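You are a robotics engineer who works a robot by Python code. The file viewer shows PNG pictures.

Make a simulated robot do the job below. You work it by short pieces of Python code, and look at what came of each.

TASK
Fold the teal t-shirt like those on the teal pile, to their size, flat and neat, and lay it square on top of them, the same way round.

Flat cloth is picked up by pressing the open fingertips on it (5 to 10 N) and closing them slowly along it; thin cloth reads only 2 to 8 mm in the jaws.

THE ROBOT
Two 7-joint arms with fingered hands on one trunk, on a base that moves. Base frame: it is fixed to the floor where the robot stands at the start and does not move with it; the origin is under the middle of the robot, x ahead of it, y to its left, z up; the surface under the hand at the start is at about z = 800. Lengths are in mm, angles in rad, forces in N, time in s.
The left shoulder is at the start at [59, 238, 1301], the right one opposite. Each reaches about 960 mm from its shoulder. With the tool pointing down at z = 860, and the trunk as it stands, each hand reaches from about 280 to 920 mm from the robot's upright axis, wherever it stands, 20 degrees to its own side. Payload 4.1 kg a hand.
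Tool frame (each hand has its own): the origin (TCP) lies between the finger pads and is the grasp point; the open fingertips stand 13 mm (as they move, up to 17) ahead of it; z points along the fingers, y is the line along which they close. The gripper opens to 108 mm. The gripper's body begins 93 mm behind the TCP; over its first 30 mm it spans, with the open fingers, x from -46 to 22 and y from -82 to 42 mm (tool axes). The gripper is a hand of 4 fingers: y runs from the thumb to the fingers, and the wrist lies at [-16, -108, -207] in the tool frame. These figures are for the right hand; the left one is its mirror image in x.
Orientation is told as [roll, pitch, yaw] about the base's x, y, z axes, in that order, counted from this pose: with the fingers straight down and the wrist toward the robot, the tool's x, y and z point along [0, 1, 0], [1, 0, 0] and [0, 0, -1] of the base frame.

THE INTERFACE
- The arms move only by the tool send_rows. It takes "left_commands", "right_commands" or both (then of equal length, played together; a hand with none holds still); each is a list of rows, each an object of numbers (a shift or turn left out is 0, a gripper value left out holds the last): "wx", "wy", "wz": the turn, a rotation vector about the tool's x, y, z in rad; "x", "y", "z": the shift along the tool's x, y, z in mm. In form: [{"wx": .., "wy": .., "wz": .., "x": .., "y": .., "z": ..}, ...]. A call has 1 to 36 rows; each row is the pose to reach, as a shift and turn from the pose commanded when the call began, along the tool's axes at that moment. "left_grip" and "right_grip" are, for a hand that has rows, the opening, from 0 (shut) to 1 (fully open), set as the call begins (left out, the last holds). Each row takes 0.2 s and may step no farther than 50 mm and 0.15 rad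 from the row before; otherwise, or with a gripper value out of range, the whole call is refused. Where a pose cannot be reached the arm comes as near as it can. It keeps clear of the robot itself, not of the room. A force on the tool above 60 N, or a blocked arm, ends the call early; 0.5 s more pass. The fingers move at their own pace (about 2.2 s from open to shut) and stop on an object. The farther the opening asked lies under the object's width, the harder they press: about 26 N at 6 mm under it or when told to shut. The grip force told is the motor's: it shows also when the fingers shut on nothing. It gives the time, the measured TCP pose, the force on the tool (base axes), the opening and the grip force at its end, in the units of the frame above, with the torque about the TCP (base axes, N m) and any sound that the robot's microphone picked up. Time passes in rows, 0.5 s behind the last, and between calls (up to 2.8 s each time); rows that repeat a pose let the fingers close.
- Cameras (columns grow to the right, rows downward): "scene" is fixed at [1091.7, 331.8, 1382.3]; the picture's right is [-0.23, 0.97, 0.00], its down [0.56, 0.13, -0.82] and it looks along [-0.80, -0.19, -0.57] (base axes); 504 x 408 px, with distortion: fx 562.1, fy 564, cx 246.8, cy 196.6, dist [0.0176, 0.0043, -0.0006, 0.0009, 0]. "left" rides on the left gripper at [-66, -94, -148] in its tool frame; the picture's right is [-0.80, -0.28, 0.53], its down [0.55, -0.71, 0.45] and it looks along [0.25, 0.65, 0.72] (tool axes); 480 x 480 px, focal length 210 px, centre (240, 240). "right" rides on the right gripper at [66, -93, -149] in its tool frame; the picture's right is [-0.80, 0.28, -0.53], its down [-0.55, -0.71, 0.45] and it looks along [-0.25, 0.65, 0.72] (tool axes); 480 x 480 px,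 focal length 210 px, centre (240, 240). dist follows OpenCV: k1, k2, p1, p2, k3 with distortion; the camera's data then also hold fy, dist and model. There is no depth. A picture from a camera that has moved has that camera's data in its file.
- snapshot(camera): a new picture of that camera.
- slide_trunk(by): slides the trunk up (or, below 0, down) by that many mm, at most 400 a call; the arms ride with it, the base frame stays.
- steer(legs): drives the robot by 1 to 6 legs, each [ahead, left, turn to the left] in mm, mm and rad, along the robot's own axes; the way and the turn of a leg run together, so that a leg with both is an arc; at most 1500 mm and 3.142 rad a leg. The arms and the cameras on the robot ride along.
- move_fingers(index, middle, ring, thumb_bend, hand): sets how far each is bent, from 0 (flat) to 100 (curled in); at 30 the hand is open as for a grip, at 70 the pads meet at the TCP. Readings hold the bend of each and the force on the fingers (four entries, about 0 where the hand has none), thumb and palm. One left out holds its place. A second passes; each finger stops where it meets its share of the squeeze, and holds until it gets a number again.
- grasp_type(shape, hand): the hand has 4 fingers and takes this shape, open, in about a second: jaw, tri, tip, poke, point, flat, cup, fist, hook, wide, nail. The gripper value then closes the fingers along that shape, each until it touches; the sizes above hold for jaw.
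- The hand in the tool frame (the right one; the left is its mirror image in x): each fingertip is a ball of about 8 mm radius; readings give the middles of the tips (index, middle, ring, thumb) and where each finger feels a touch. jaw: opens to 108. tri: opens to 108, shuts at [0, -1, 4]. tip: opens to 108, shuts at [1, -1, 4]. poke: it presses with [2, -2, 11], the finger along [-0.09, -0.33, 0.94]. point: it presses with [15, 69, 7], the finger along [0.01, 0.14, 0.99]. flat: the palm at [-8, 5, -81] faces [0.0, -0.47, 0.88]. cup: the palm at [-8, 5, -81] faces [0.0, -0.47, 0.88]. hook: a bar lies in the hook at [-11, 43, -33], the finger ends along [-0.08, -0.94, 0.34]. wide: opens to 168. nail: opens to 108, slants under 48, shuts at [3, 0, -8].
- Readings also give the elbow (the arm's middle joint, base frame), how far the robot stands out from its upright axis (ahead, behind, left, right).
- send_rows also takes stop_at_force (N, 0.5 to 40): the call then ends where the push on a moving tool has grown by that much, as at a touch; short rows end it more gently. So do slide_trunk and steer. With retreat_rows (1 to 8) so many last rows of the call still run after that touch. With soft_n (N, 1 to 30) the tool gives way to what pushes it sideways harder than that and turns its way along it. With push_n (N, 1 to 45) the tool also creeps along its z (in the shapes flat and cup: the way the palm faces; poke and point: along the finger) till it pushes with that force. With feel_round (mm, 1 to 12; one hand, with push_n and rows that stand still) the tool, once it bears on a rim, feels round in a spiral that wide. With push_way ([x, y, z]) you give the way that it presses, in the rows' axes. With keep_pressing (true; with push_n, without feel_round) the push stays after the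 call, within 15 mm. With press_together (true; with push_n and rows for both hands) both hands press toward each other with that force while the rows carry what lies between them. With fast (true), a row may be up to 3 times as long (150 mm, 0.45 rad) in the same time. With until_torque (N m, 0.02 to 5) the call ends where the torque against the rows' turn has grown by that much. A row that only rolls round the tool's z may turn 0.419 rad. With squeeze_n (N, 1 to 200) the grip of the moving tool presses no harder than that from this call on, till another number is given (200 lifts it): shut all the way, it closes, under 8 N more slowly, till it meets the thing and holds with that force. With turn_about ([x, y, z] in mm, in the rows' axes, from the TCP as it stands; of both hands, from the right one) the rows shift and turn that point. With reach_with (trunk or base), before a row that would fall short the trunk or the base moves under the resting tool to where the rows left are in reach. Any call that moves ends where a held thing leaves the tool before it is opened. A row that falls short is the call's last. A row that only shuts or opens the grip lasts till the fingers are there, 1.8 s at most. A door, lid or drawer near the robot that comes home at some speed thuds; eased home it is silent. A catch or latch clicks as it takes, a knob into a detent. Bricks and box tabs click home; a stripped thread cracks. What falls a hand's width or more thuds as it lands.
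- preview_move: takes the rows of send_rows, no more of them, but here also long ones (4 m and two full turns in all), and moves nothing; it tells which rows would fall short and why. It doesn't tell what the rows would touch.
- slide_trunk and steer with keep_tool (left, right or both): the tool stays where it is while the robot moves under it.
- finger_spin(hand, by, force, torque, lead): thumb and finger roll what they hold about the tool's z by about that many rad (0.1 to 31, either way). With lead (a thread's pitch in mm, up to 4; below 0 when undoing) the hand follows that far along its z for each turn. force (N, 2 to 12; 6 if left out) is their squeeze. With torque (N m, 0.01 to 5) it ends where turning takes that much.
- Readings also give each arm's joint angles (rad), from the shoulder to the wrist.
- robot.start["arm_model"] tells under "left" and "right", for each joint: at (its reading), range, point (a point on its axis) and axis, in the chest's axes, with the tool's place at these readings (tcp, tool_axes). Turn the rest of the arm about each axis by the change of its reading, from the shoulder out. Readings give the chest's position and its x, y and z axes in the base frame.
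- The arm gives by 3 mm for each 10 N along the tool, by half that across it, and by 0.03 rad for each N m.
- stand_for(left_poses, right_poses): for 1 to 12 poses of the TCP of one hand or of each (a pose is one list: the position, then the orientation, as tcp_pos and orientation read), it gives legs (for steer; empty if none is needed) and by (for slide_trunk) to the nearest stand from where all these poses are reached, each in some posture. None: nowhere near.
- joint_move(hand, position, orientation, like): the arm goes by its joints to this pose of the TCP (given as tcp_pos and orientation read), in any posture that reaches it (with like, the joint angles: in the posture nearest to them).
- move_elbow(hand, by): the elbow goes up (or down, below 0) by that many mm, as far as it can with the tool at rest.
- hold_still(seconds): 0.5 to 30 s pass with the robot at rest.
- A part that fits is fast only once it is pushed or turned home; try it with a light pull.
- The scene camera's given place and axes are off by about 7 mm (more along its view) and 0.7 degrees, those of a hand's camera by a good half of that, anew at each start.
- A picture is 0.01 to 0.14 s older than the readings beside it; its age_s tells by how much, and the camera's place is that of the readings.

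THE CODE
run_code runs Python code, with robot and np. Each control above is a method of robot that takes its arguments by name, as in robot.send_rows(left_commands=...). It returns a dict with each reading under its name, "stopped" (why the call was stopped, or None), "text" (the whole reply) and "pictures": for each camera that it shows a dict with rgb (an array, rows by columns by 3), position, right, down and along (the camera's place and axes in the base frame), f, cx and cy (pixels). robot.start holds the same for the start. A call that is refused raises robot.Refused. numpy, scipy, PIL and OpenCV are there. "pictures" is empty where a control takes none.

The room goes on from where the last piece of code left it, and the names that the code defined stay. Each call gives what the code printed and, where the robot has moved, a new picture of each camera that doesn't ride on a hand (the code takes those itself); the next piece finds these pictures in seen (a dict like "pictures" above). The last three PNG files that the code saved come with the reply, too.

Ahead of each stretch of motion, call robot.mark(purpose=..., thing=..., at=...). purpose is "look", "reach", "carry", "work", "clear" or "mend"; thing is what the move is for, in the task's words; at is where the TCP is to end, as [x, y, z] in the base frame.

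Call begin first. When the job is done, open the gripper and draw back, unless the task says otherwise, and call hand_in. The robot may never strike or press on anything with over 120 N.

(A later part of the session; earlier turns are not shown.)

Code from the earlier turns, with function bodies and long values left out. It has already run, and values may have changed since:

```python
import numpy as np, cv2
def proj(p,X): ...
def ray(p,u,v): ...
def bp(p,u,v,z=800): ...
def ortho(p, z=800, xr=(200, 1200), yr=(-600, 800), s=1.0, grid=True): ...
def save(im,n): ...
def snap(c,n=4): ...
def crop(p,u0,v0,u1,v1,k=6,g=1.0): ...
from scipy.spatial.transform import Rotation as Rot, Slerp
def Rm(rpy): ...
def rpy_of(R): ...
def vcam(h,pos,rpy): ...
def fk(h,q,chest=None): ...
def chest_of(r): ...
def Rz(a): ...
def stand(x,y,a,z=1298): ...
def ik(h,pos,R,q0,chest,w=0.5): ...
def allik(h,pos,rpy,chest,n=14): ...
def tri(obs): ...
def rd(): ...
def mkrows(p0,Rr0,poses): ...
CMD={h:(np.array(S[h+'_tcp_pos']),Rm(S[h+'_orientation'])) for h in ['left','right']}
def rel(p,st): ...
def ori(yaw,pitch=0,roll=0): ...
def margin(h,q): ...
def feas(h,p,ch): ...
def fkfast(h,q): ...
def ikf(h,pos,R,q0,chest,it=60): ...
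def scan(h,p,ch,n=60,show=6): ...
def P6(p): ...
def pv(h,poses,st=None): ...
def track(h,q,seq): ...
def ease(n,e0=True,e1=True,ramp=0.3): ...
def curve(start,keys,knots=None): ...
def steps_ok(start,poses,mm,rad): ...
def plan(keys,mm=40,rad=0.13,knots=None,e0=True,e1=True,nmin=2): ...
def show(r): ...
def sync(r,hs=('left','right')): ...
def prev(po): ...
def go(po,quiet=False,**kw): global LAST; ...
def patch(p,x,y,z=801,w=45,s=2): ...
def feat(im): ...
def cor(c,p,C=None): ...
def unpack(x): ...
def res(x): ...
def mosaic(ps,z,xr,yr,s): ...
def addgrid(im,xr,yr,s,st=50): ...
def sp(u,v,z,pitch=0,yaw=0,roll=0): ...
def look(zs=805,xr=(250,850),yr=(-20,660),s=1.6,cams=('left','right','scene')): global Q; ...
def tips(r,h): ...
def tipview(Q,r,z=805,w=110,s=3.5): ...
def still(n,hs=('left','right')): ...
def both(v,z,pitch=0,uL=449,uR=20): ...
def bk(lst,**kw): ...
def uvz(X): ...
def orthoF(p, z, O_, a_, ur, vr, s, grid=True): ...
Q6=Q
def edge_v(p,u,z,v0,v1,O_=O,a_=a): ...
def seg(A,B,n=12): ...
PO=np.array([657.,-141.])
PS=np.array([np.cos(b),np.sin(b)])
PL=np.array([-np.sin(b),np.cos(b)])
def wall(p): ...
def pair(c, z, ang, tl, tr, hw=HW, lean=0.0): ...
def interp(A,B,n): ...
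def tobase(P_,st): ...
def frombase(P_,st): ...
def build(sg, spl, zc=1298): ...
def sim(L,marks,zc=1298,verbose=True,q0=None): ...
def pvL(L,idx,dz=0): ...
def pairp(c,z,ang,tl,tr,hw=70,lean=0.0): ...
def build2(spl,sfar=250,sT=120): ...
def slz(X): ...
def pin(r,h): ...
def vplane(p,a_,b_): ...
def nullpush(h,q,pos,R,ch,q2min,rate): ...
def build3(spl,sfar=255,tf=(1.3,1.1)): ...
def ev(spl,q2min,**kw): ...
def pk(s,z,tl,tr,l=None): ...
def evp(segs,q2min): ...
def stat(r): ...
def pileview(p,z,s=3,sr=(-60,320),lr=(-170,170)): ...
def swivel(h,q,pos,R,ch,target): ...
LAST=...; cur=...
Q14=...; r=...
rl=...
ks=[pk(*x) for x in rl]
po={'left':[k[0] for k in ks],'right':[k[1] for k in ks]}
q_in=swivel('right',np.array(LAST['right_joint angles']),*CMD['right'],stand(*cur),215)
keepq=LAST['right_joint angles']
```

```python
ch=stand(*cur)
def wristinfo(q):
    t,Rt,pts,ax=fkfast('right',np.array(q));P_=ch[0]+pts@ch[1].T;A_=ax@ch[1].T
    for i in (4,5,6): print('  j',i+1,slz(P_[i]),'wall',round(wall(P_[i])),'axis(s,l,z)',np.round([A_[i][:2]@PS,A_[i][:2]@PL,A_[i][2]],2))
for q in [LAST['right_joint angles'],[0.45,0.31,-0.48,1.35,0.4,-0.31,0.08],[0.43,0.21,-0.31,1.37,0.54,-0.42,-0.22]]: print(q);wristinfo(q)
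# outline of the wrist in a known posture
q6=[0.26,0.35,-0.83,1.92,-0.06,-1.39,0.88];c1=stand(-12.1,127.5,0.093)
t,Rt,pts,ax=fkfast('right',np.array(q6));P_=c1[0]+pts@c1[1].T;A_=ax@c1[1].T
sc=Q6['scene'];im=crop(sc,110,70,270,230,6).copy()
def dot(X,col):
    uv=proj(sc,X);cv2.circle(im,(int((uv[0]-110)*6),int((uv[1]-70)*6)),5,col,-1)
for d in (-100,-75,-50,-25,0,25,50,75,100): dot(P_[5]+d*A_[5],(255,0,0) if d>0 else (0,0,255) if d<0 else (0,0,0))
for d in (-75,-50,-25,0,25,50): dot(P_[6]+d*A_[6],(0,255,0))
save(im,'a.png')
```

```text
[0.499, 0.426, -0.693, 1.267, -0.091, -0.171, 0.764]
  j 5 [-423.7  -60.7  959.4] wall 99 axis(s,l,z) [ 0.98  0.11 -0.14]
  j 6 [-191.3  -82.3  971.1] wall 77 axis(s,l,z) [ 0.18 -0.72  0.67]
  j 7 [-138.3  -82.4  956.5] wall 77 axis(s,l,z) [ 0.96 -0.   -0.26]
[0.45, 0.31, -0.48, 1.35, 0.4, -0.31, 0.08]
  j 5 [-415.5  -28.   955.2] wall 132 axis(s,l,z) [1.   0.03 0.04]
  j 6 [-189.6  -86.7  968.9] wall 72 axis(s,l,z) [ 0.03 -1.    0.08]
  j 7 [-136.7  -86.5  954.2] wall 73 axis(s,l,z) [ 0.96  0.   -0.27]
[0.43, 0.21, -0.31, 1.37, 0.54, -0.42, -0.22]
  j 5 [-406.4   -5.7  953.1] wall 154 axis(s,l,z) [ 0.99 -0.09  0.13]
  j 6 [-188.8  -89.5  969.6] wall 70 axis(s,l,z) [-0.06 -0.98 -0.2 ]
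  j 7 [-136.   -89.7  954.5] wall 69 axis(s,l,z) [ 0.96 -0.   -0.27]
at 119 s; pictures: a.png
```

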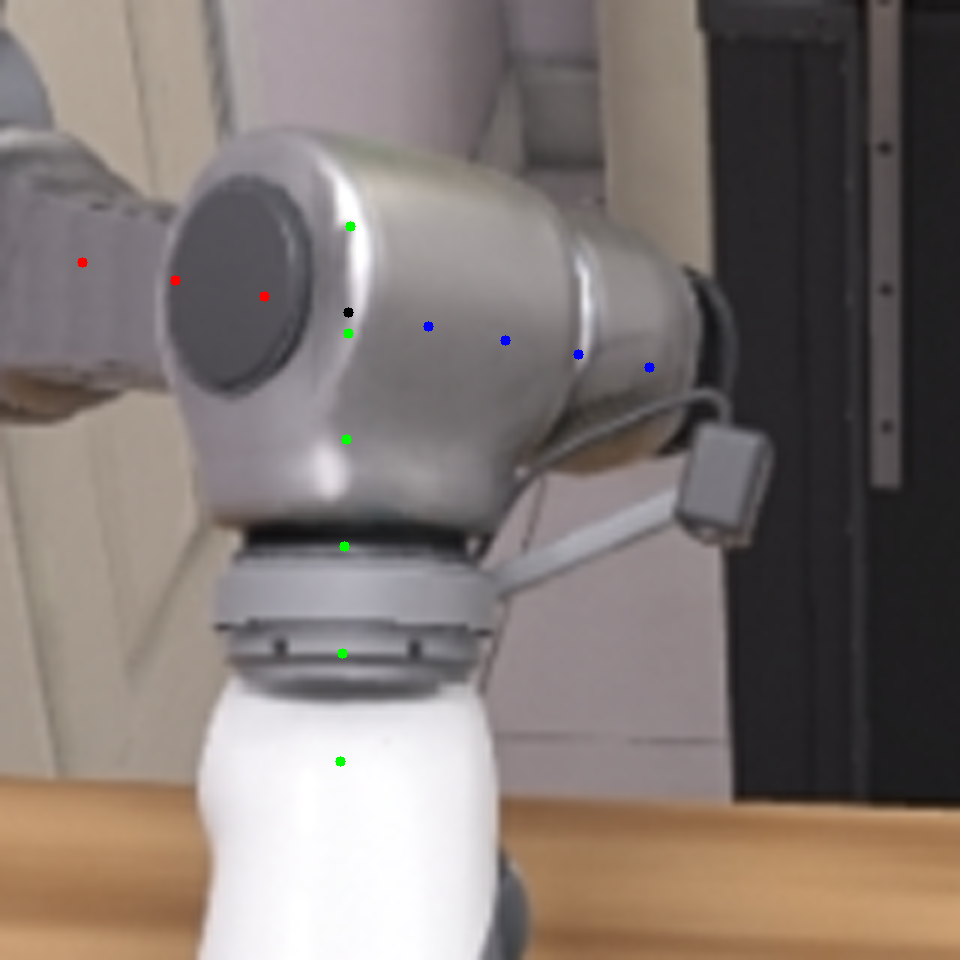

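```python
robot.mark(purpose='clear',thing='teal t-shirt on the pile',at=[float(x) for x in ks[-1][1][0]])
r=robot.move_elbow(hand='right',by=-30);LAST=r;show(r);sync(r);stat(r)
w=[float(x.split('/w')[1]) for x in evp([('p',k) for k in ks],0.25)['right'].split()];print(w)
po={'left':[k[0] for k in ks],'right':[k[1] for k in ks]}
if min(w)>100 and 'every row' in prev(po)['text']:
    r=go(po,left_grip=0.33,right_grip=0.33);stat(r)
    look();Q15=Q
    save(pileview(Q['left'],862),'a.png');save(pileview(Q['right'],862),'b.png')
```

```text
t 119.9 stopped None
left [661.1, -69.9, 861.4] [0.004, 0.75, -3.002] F [4.0, -3.0, -2.6] open 0.0 gf 14.3 elb [476.0, 223.0, 1153.0] q [1.16, 0.2, -1.29, 1.14, 1.07, -1.39, -1.5]
right [688.4, -207.1, 868.9] [0.004, -0.651, 0.133] F [0.1, 2.1, -0.5] open 0.0 gf 15.0 elb [138.0, -221.9, 976.0] q [0.44, 0.29, -0.45, 1.37, 0.4, -0.33, 0.05]
pins [ 20.6  69.9 862.2] [ 20.1 -69.8 862.4] elbow-wall 151 [[-9.8, 4.2, 4.9], [9.9, 6.2, 6.4], [27.3, 2.0, 0.7], [0.5, -14.4, 5.4]] [[12.2, 0.4, 3.1], [-9.6, 5.6, 4.4], [-28.2, -0.2, 1.6], [-0.2, -16.0, 4.5]]
[147.0, 146.0, 144.0, 139.0, 132.0, 123.0, 112.0, 103.0, 98.0, 97.0, 97.0]
at 120 s; pictures: scene
```

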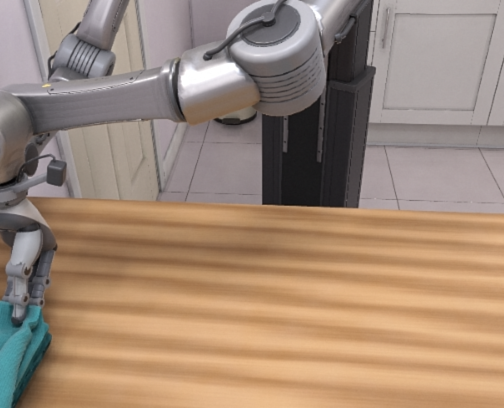

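```python
rl=[(19,862,.75,.65,-1),(17,862,.75,.65,-1),(12,863,.75,.63,-1),(4,865,.75,.6,-1),(-6,869,.75,.56,-1),(-15,877,.76,.52,1),(-20,891,.79,.47,6),(-19,910,.84,.42,15),(-12,930,.9,.36,27),(-3,946,.95,.31,38),(3,953,.98,.28,44)]
ks=[pk(*x) for x in rl]
w=[float(x.split('/w')[1]) for x in evp([('p',k) for k in ks],0.25)['right'].split()];print(w)
po={'left':[k[0] for k in ks],'right':[k[1] for k in ks]}
if min(w)>100 and 'every row' in prev(po)['text']:
    r=go(po,left_grip=0.33,right_grip=0.33);stat(r)
    look();Q15=Q
    save(pileview(Q['left'],862),'a.png');save(pileview(Q['right'],862),'b.png')
```

```text
[147.0, 147.0, 145.0, 142.0, 138.0, 133.0, 128.0, 124.0, 122.0, 121.0, 121.0]
11 rows ['every row is in reach']
t 123.2 stopped None
left [637.8, -28.5, 949.6] [-0.012, 0.984, -3.007] F [3.0, -2.8, -2.8] open 36.5 gf 0.1 elb [506.0, 282.0, 1180.0] q [1.19, 0.38, -1.34, 1.62, 0.91, -1.6, -1.2]
right [667.5, -165.7, 958.0] [-0.005, -0.283, 0.136] F [-1.1, 0.4, -2.4] open 34.7 gf 0.1 elb [188.0, -236.9, 1010.0] q [0.59, 0.31, -0.47, 1.65, 0.37, -1.07, 0.25]
pins [  2.8 114.1 952. ] [  2.8 -25.9 952.6] elbow-wall 129 [[-9.2, 25.1, 4.3], [10.8, 25.9, 4.8], [28.1, 26.0, 0.2], [2.1, -25.5, 2.9]] [[10.1, 25.7, 3.7], [-9.9, 26.1, 4.0], [-28.4, 26.4, 0.6], [-2.0, -25.8, 3.1]]
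at 123 s; pictures: scene, hands.png, a.png, b.png
```

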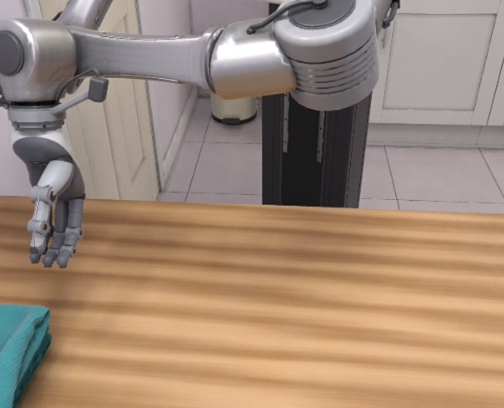

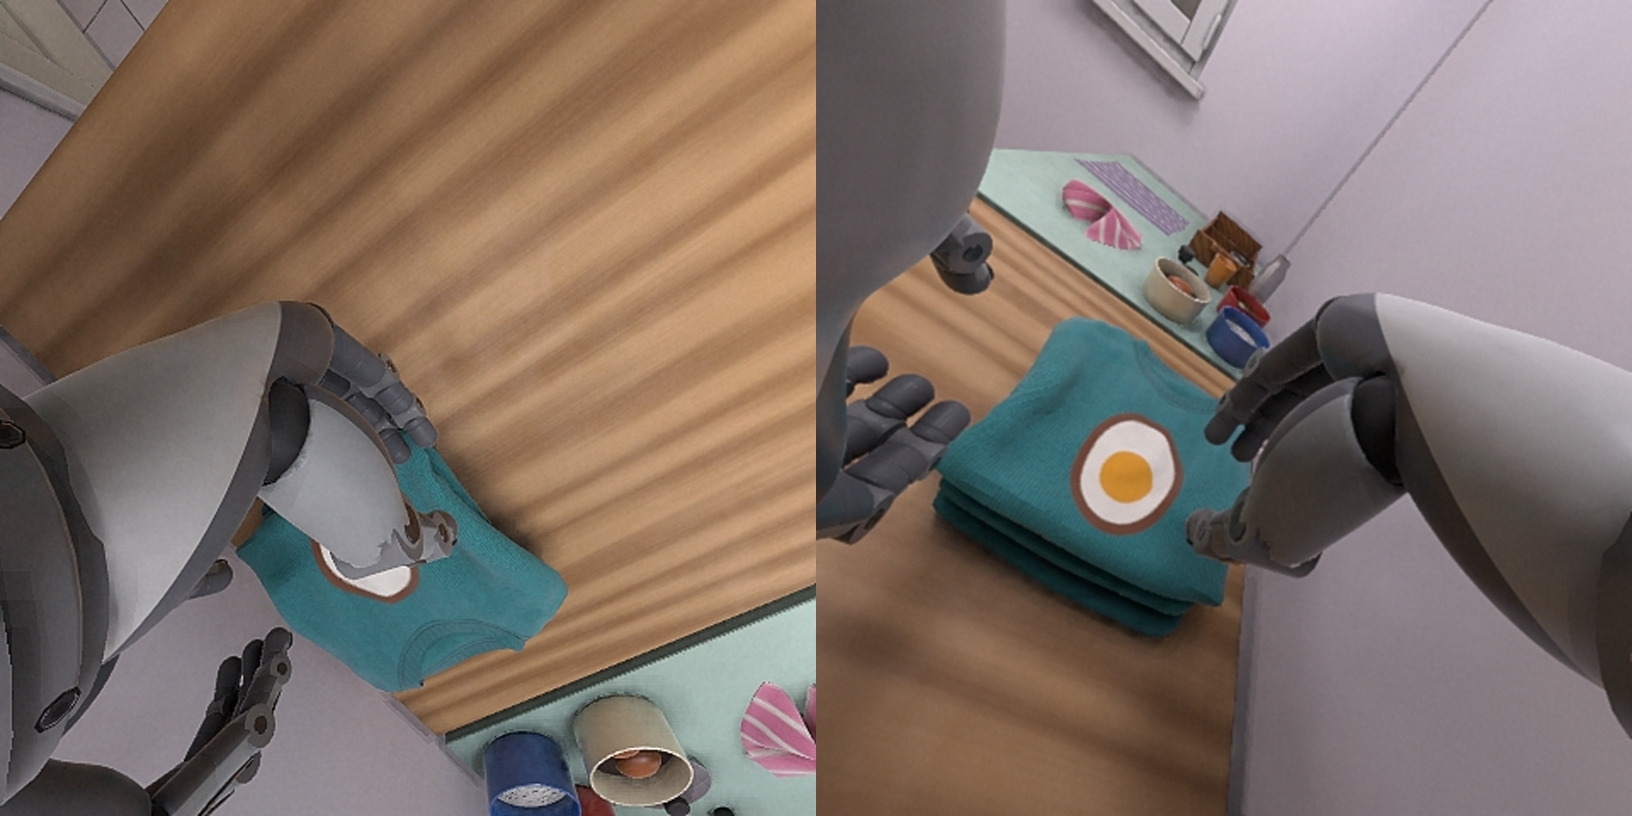

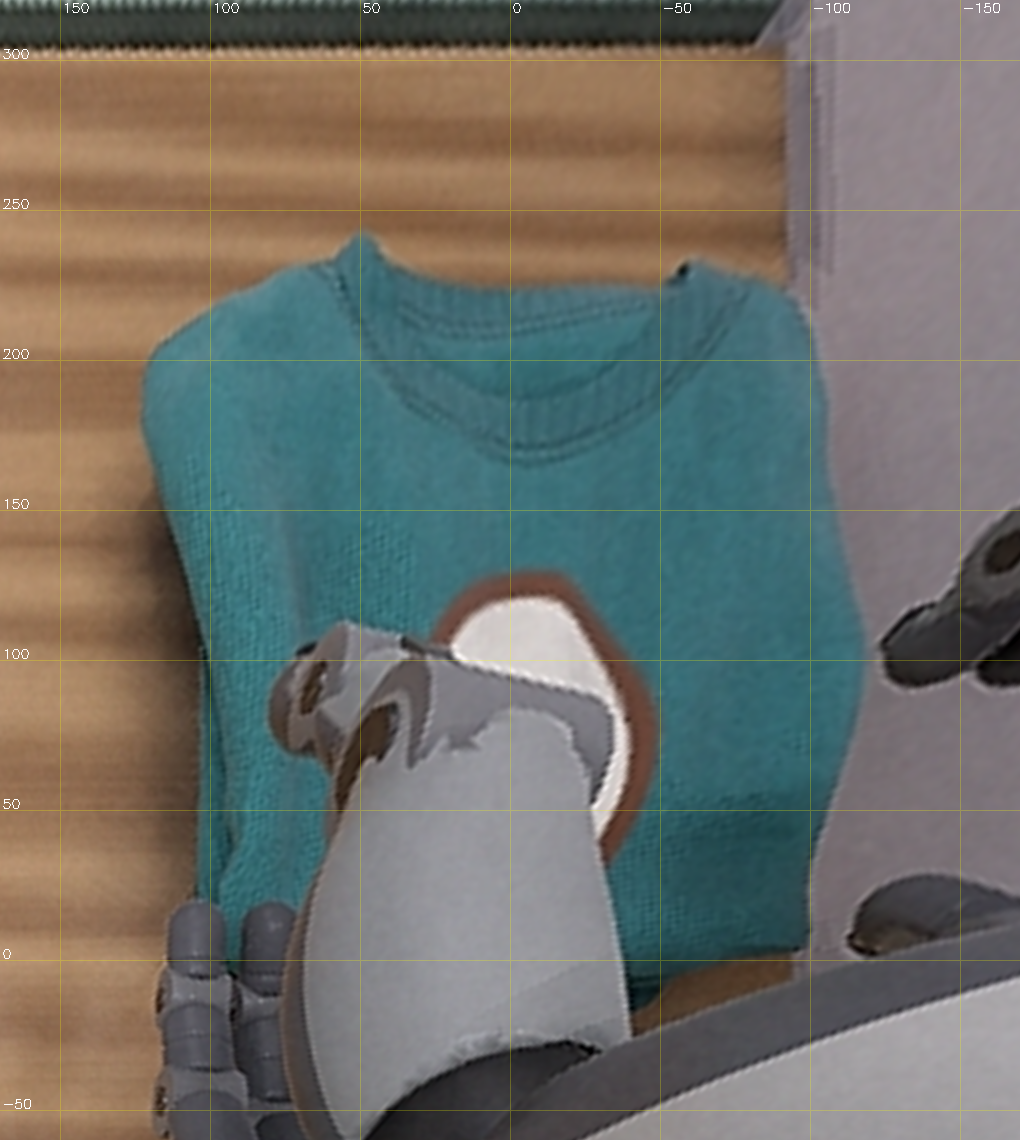

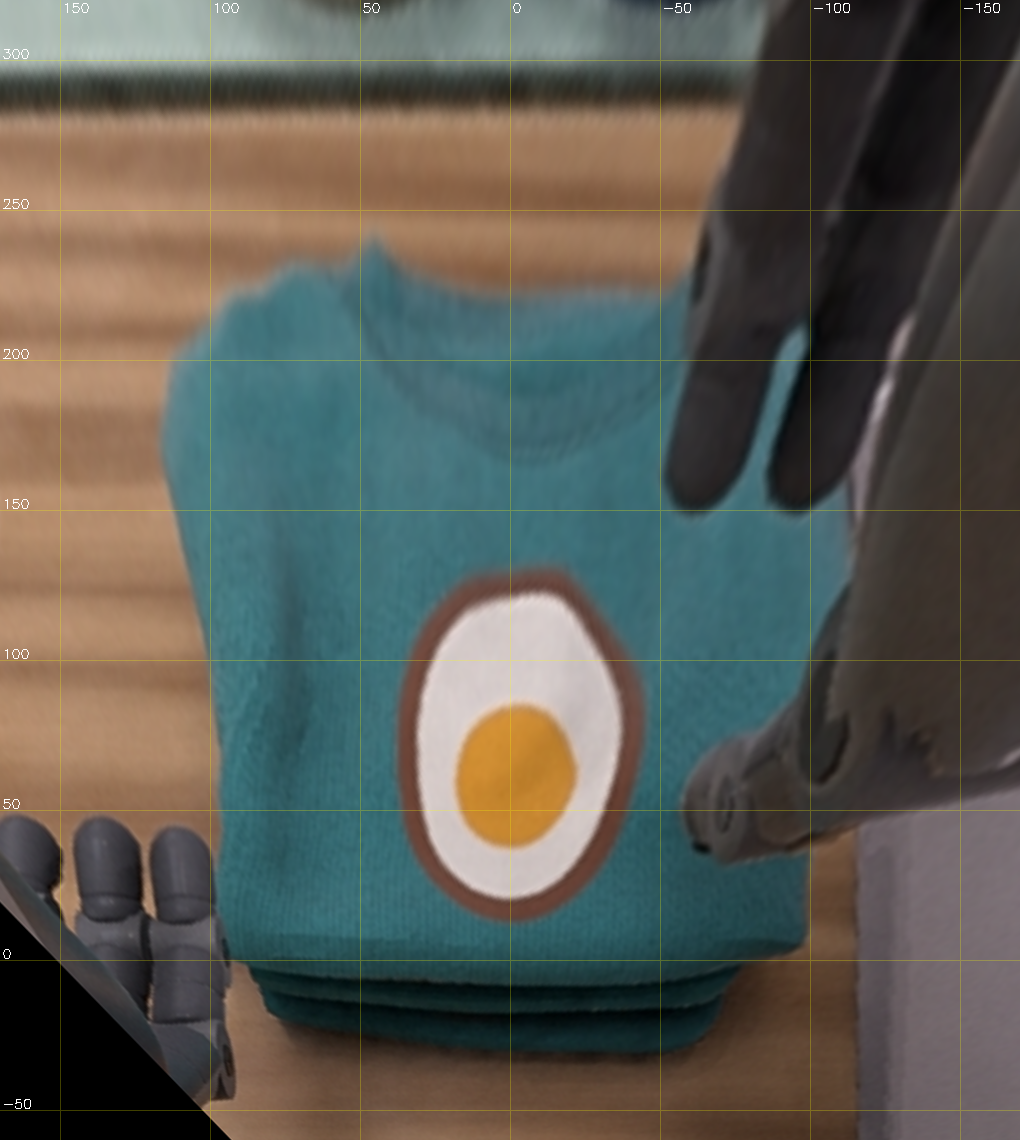

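```python
Q15={c:cor(c,snap(c,8)) for c in ('left','right','scene')}
def edge_l(p,s,z,l0,l1):
    ls=np.arange(l0,l1,0.25*np.sign(l1-l0));acc=0
    for ds in (-2,0,2):
        X=np.c_[PO+(s+ds)*PS+ls[:,None]*PL,np.full(len(ls),z)]
        uv=np.nan_to_num(proj(p,X),nan=-100).astype(np.float32)
        c=cv2.remap(p['rgb'].astype(np.float32),uv[None,:,0],uv[None,:,1],cv2.INTER_LINEAR)[0]
        acc=acc+(c[:,0]-c[:,1])/(c.sum(1)+1)
    acc/=3;return ls[np.argmax(acc>-0.08)]
for nm,p in [('L15',Q15['left']),('L14',Q14['left']),('R15',Q15['right']),('R14',Q14['right'])]:
    print(nm,slz(p['position']))
    print('  right',[float(edge_l(p,s,865,-60,-170)) for s in range(10,230,20)])
    print('  left ',[float(edge_l(p,s,865,70,170)) for s in range(10,230,20)])
save(crop(Q15['right'],60,175,270,385,5,0.7),'a.png')
save(crop(Q15['left'],125,240,345,420,5,0.7),'b.png')
save(crop(Q15['scene'],0,285,80,408,8,0.8),'c.png')
for nm,ob in {'yolk':[(Q15['right'],(1125-816)/1.7,477/1.7),(Q14['left'],369/1.7,611/1.7)],'tipL':[(Q15['right'],(1145-816)/1.7,340/1.7),(Q15['left'],522/1.7,650/1.7)],'collar front':[(Q15['right'],*proj(Q15['right'],np.r_[PO+166*PS-7*PL,862])),(Q15['left'],*proj(Q15['left'],np.r_[PO+165*PS-7*PL,862]))]}.items():
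    X,e=tri(ob);print(nm,slz(X),e)
```

```text
L15 [ -76.2  171.4 1109.8]
  right [-95.5, -96.0, -102.25, -108.75, -113.5, -113.0, -107.0, -103.0, -100.25, -98.75, -93.0]
  left  [70.0, 104.75, 104.0, 70.0, 70.0, 104.5, 109.75, 115.5, 121.0, 121.75, 103.25]
L14 [ -19.8  128.9 1033.6]
  right [-70.75, -60.0, -97.5, -107.25, -114.75, -116.0, -108.0, -102.5, -92.75, -60.0, -60.0]
  left  [76.0, 70.0, 101.75, 101.0, 101.0, 102.25, 107.5, 113.5, 119.0, 118.75, 101.75]
R15 [-119.6   37.3 1071.5]
  right [-95.5, -68.75, -60.0, -68.25, -95.5, -103.25, -108.5, -60.0, -60.0, -60.0, -60.0]
  left  [95.25, 96.25, 95.75, 95.5, 97.75, 101.5, 106.0, 110.25, 113.0, 109.0, 94.0]
R14 [-137.1   -7.1  929.3]
  right [-63.0, -78.0, -60.0, -62.5, -67.75, -76.5, -83.75, -90.25, -86.5, -80.5, -60.0]
  left  [70.0, 70.0, 71.25, 82.75, 90.0, 97.25, 105.5, 110.25, 111.5, 105.0, 82.0]
yolk [ 62.8  -2.1 859.4] [[0.9, -0.6], [0.2, -1.6]]
tipL [254.3  46.4 853.1] [[-0.1, 0.0], [-0.0, 0.0]]
collar front [164.5  -6.7 862.8] [[-0.1, 0.1], [-0.0, 0.2]]
at 123 s; pictures: a.png, b.png, c.png
```

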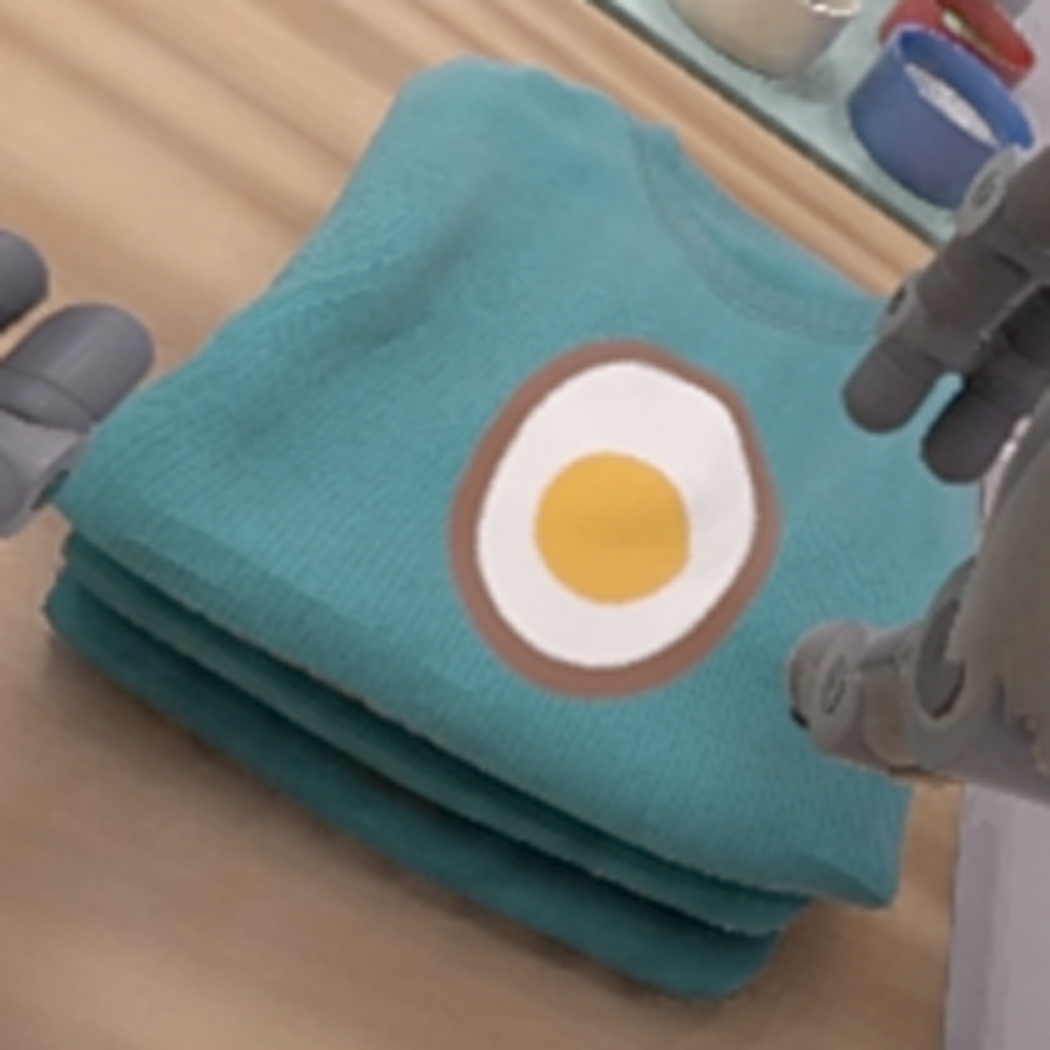

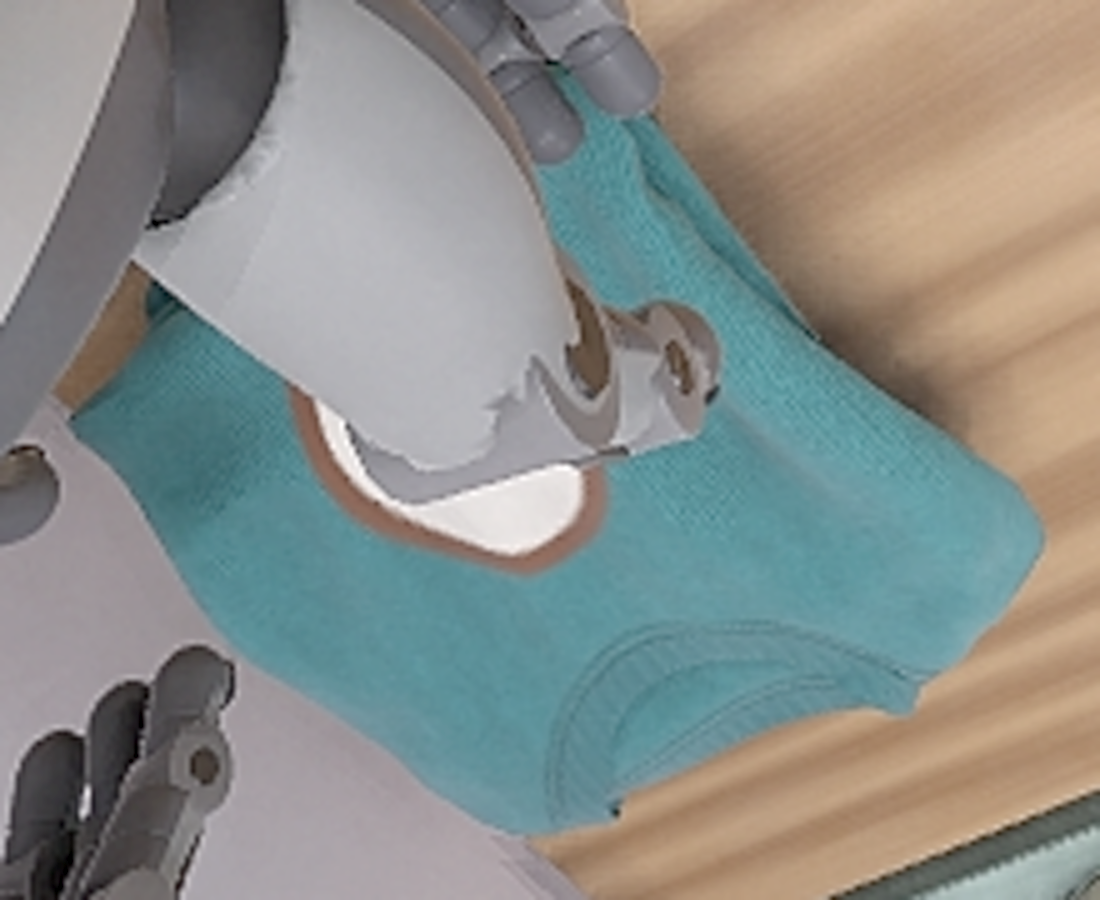

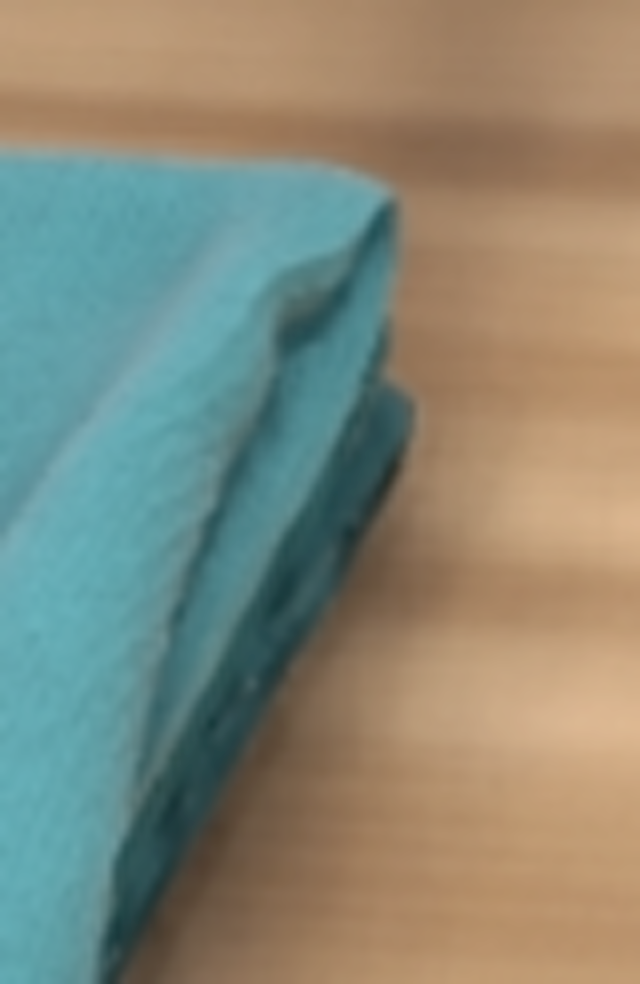

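```python
PS3=np.r_[PS,0];PL3=np.r_[PL,0];Z3=np.array([0,0,1.])
nt=np.array([0,-.47,.883]);ft=np.array([0,.883,.47])
def flatpose(tip_slz,phi=0.8,lean=0.15,toe=0.0,tip_tool=(28,112,-23)):
    n=-PL3;f=-np.cos(phi)*Z3+np.sin(phi)*PS3
    A=Rz(toe)@Rot.from_rotvec(PS3*lean).as_matrix()   # lean>0: top leans over the pile
    n=A@n;f=A@f
    R=np.c_[np.cross(f,n),f,n]@np.c_[[1,0,0],ft,nt].T
    R=Rot.from_matrix(R).as_matrix()
    X=np.r_[PO+tip_slz[0]*PS+tip_slz[1]*PL,tip_slz[2]]
    return X-R@np.array(tip_tool),R
for phi in (0.7,0.85,1.0):
    k0=flatpose((180,170,880),phi);k1=flatpose((185,135,838),phi);k2=flatpose((185,108,815),phi)
    print(phi,'tcp',slz(k2[0]),'wrist',slz(k2[0]+k2[1]@[16,-108,-207]),'palm',slz(k2[0]+k2[1]@[8,5,-81]),'cam',slz(k2[0]+k2[1]@[-66,-93,-149]),'turn',Rot.from_matrix(CMD['left'][1].T@k0[1]).magnitude())
    q=np.array(LAST['left_joint angles']);P_=CMD['left']
    for k in (k0,k1,k2):
        for pp in interp(P_,k,8): q,e,el=ikf('left',*pp,q,stand(*cur))
        P_=k;print('   ',round(e,1),q.round(2),el.round())
    prev({'left':[k0,k1,k2]})
```

```text
0.7 tcp [149.7  23.1 888.5] wrist [  13.4  133.2 1043.7] palm [121.9  93.1 919.9] cam [ 102.2   86.2 1058.7] turn 1.7691623581130302
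    0.0 [ 1.38  0.6  -1.86  1.44  0.61 -0.81 -2.69] [ 535.  339. 1264.]
    0.1 [ 1.32  0.46 -1.87  1.22  0.63 -0.74 -2.71] [ 523.  294. 1227.]
    0.1 [ 1.3   0.34 -1.88  1.05  0.67 -0.69 -2.75] [ 509.  259. 1203.]
3 rows ['every row is in reach']
0.85 tcp [137.3  24.1 882.4] wrist [ -17.9  137.4 1015.9] palm [106.8  94.7 909.4] cam [  66.6   88.5 1043.8] turn 1.835966167994628
    0.0 [ 1.38  0.58 -1.97  1.47  0.38 -0.87 -2.49] [ 534.  332. 1261.]
    0.1 [ 1.32  0.44 -1.98  1.24  0.39 -0.8  -2.51] [ 521.  290. 1221.]
    0.1 [ 1.29  0.33 -1.98  1.07  0.43 -0.75 -2.53] [ 506.  258. 1196.]
3 rows ['every row is in reach']
1.0 tcp [126.   25.3 874.4] wrist [-44.7 142.2 983.7] palm [ 93.4  96.6 896.8] cam [  33.7   91.5 1023.7] turn 1.9094862342023058
    0.0 [ 1.39  0.54 -2.09  1.46  0.2  -0.96 -2.33] [ 533.  318. 1257.]
    0.1 [ 1.33  0.4  -2.09  1.23  0.22 -0.89 -2.33] [ 517.  278. 1215.]
    0.1 [ 1.28  0.29 -2.1   1.06  0.25 -0.83 -2.35] [ 500.  248. 1188.]
3 rows ['every row is in reach']
at 123 s; pictures: scene
```

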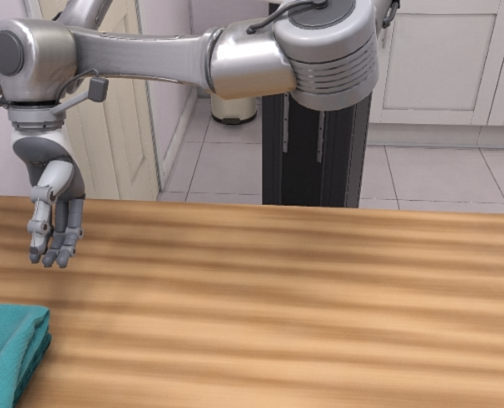

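```python
robot.mark(purpose='mend',thing='teal t-shirt, tuck in the bulging left shoulder',at=[float(x) for x in flatpose((185,108,815),0.75)[0]])
r=robot.grasp_type(shape='flat',hand='left');LAST=r;sync(r)
T=np.array(r['left_fingertips']);print(T,r['left_bend'],T@nt,np.array([8,5,-81])@nt)
TT=T[2]
k0=flatpose((165,175,880),0.75,tip_tool=TT);k1=flatpose((182,140,842),0.75,tip_tool=TT)
po=plan({'left':[k0,k1]},knots=[0,0.85,1],rad=0.14);prev(po)
for p,R in po['left']: print([slz(p+R@t).round().tolist() for t in T])
```

```text
[[-13.6 100.9 -22.9]
 [ 12.1 110.5 -16.8]
 [ 35.3 101.  -23.4]
 [-14.3  51.1 -27.3]] [2.0, 3.0, 3.0, 32.0] [-67.6437 -66.7694 -68.1322 -48.1229] -73.873
19 rows ['every row is in reach']
[[-75.0, 130.0, 878.0], [-76.0, 105.0, 866.0], [-76.0, 81.0, 877.0], [-51.0, 130.0, 922.0]]
[[-66.0, 135.0, 877.0], [-68.0, 110.0, 864.0], [-71.0, 87.0, 875.0], [-44.0, 132.0, 922.0]]
[[-53.0, 143.0, 876.0], [-57.0, 118.0, 862.0], [-62.0, 95.0, 872.0], [-33.0, 136.0, 921.0]]
[[-36.0, 152.0, 875.0], [-42.0, 128.0, 860.0], [-50.0, 105.0, 869.0], [-18.0, 141.0, 920.0]]
[[-16.0, 160.0, 875.0], [-24.0, 139.0, 859.0], [-35.0, 116.0, 866.0], [-2.0, 146.0, 921.0]]
[[4.0, 168.0, 876.0], [-6.0, 148.0, 859.0], [-19.0, 127.0, 864.0], [15.0, 150.0, 921.0]]
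[[25.0, 174.0, 877.0], [14.0, 157.0, 859.0], [-2.0, 137.0, 863.0], [32.0, 153.0, 922.0]]
[[47.0, 180.0, 880.0], [35.0, 164.0, 860.0], [16.0, 146.0, 862.0], [50.0, 156.0, 924.0]]
[[70.0, 183.0, 883.0], [56.0, 170.0, 862.0], [36.0, 154.0, 862.0], [67.0, 157.0, 925.0]]
[[92.0, 185.0, 886.0], [78.0, 174.0, 864.0], [56.0, 161.0, 864.0], [85.0, 158.0, 928.0]]
[[115.0, 185.0, 891.0], [101.0, 177.0, 868.0], [77.0, 167.0, 865.0], [103.0, 157.0, 930.0]]
[[137.0, 184.0, 896.0], [123.0, 179.0, 872.0], [99.0, 171.0, 868.0], [120.0, 156.0, 933.0]]
[[159.0, 181.0, 901.0], [146.0, 178.0, 876.0], [120.0, 174.0, 871.0], [137.0, 153.0, 936.0]]
[[180.0, 176.0, 907.0], [168.0, 176.0, 881.0], [142.0, 176.0, 875.0], [154.0, 150.0, 940.0]]
[[200.0, 170.0, 913.0], [189.0, 173.0, 887.0], [164.0, 175.0, 880.0], [170.0, 145.0, 944.0]]
[[208.0, 161.0, 904.0], [197.0, 164.0, 879.0], [172.0, 167.0, 872.0], [177.0, 137.0, 935.0]]
[[213.0, 148.0, 890.0], [202.0, 151.0, 864.0], [177.0, 154.0, 857.0], [182.0, 124.0, 921.0]]
[[216.0, 139.0, 879.0], [205.0, 142.0, 854.0], [180.0, 144.0, 847.0], [186.0, 114.0, 910.0]]
[[218.0, 135.0, 875.0], [207.0, 138.0, 849.0], [182.0, 140.0, 842.0], [187.0, 110.0, 906.0]]
at 124 s; pictures: scene
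```

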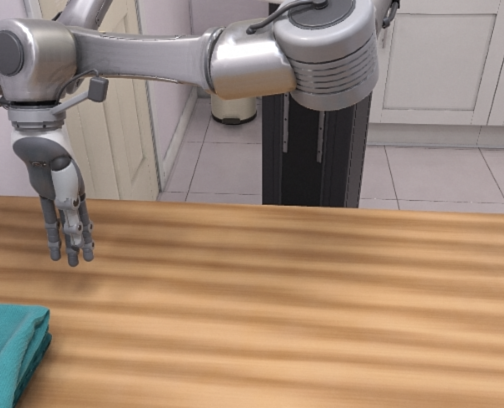

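```python
k0=flatpose((155,172,875),0.72,0.22,tip_tool=TT);k1=flatpose((174,136,843),0.72,0.22,tip_tool=TT)
po=plan({'left':[k0,k1]},knots=[0,0.85,1],rad=0.14);r=prev(po)
if 'every row' in r['text']:
    r=go(po);print([slz(t).tolist() for t in tips(r,'left')])
    look();Q16=Q
    save(pileview(Q['left'],858),'a.png')
```

```text
19 rows ['every row is in reach']
t 128.4 stopped None
left [797.7, -69.7, 908.2] [-0.878, 0.583, 0.935] F [1.2, -2.0, -2.7] open 0.0 gf 0.0 elb [524.0, 289.0, 1234.0] q [1.35, 0.46, -1.9, 1.24, 0.66, -0.8, -2.75]
right [667.6, -165.4, 958.0] [-0.005, -0.283, 0.136] F [-0.9, 0.7, -2.3] open 34.7 gf 0.1 elb [188.0, -236.9, 1010.0] q [0.59, 0.31, -0.47, 1.65, 0.37, -1.07, 0.25]
[[211.4, 132.7, 871.8], [200.4, 138.0, 848.9], [177.4, 139.3, 841.6], [181.3, 104.6, 904.2]]
at 128 s; pictures: scene, hands.png, a.png
```

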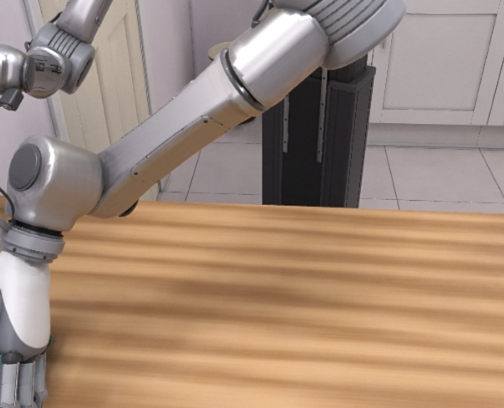

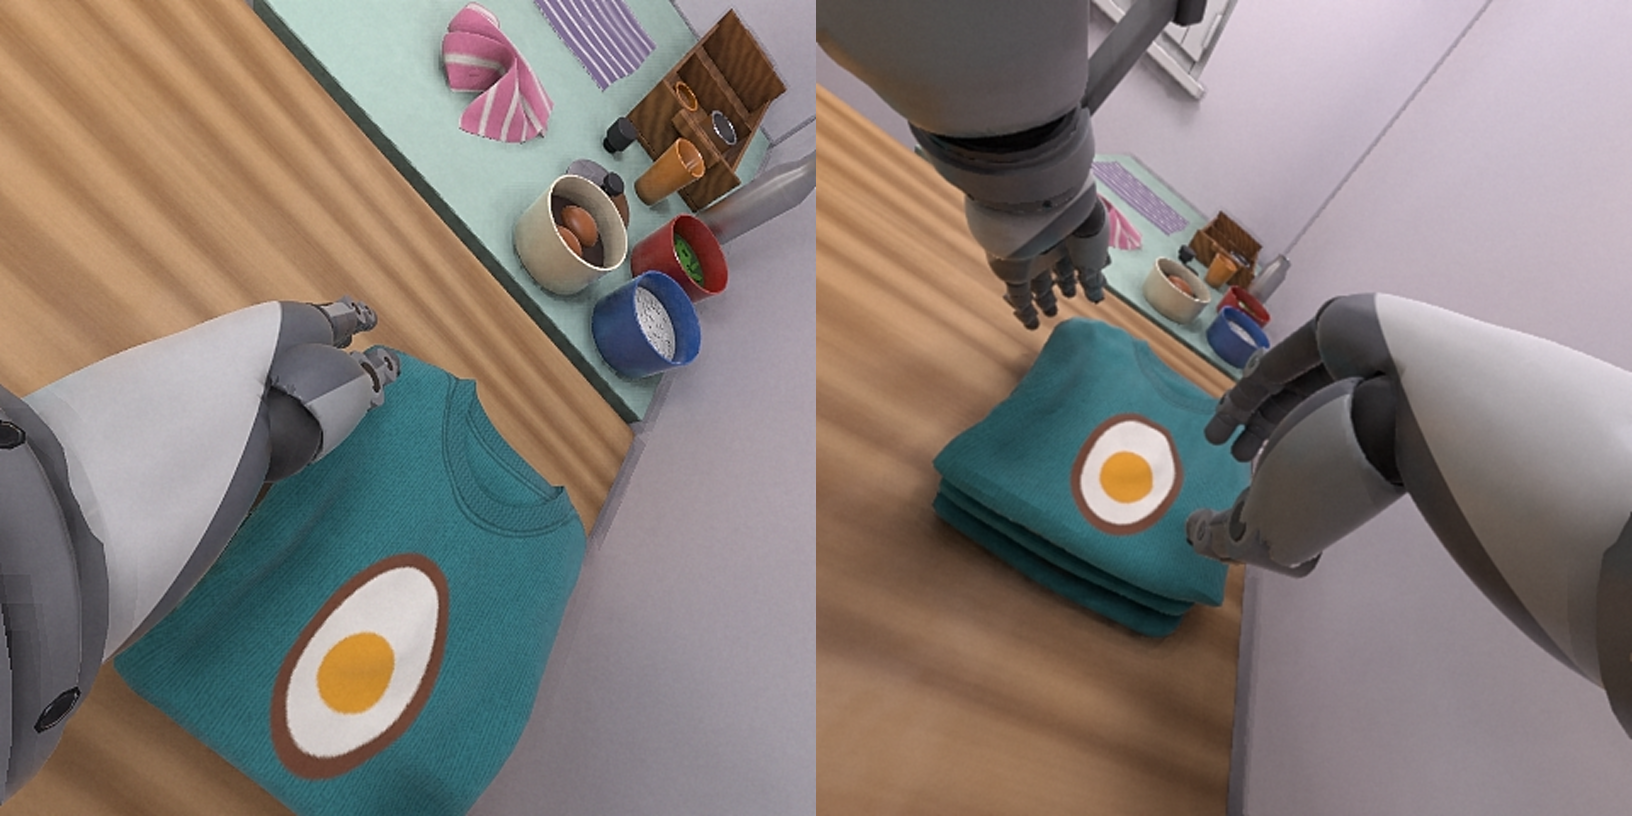

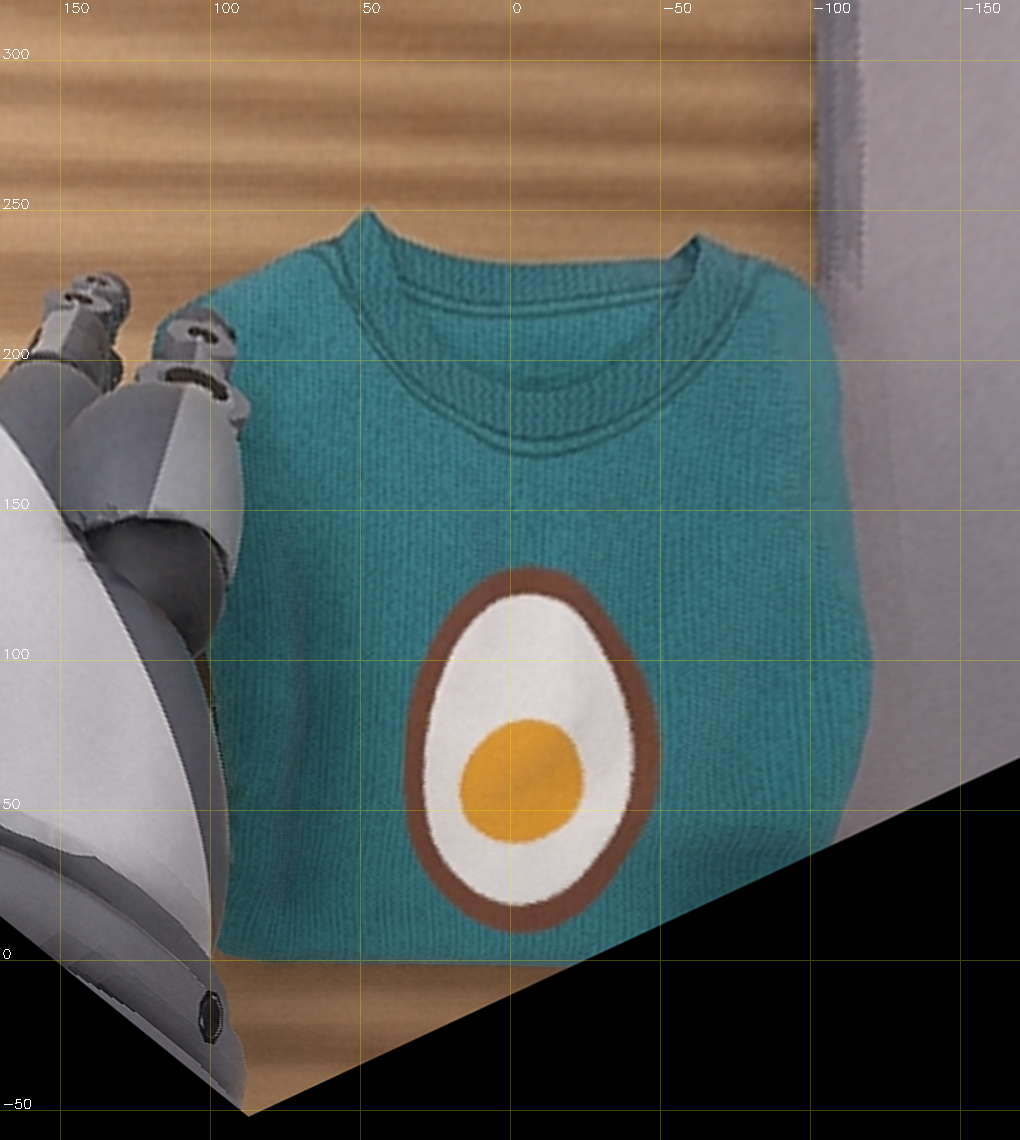

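```python
p0,Rf=CMD['left'];t0=slz(tips(LAST,'left')[2])
def rp(s,l,z): return (p0+(s-t0[0])*PS3+(l-t0[1])*PL3+(z-t0[2])*Z3,Rf)
po=plan({'left':[rp(176,128,840),rp(176,109,820)]},mm=5)
r=go(po,stop_at_force=7);print([slz(t).tolist() for t in tips(r,'left')],r['left_finger forces'])
look();Q17=Q
save(pileview(Q['left'],858),'a.png')
save(np.hstack([crop(Q16['right'],90,140,220,270,6,0.7),crop(Q17['right'],90,140,220,270,6,0.7)]),'b.png')
```

```text
t 131.2 stopped None
left [801.2, -99.6, 887.3] [-0.876, 0.578, 0.939] F [0.6, 1.2, 2.0] open 0.0 gf 0.1 elb [509.0, 251.0, 1211.0] q [1.33, 0.34, -1.91, 1.07, 0.71, -0.76, -2.8]
right [667.6, -165.6, 958.0] [-0.005, -0.283, 0.136] F [-1.3, 0.8, -2.2] open 34.7 gf 0.1 elb [188.0, -236.9, 1010.0] q [0.59, 0.31, -0.47, 1.65, 0.37, -1.07, 0.25]
[[210.6, 102.9, 851.5], [200.3, 109.3, 828.7], [176.7, 109.6, 821.2], [180.5, 74.6, 883.7]] [0.0, 0.8, 0.0, 0.0, 0.1, 0.0]
at 131 s; pictures: scene, hands.png, a.png, b.png
```

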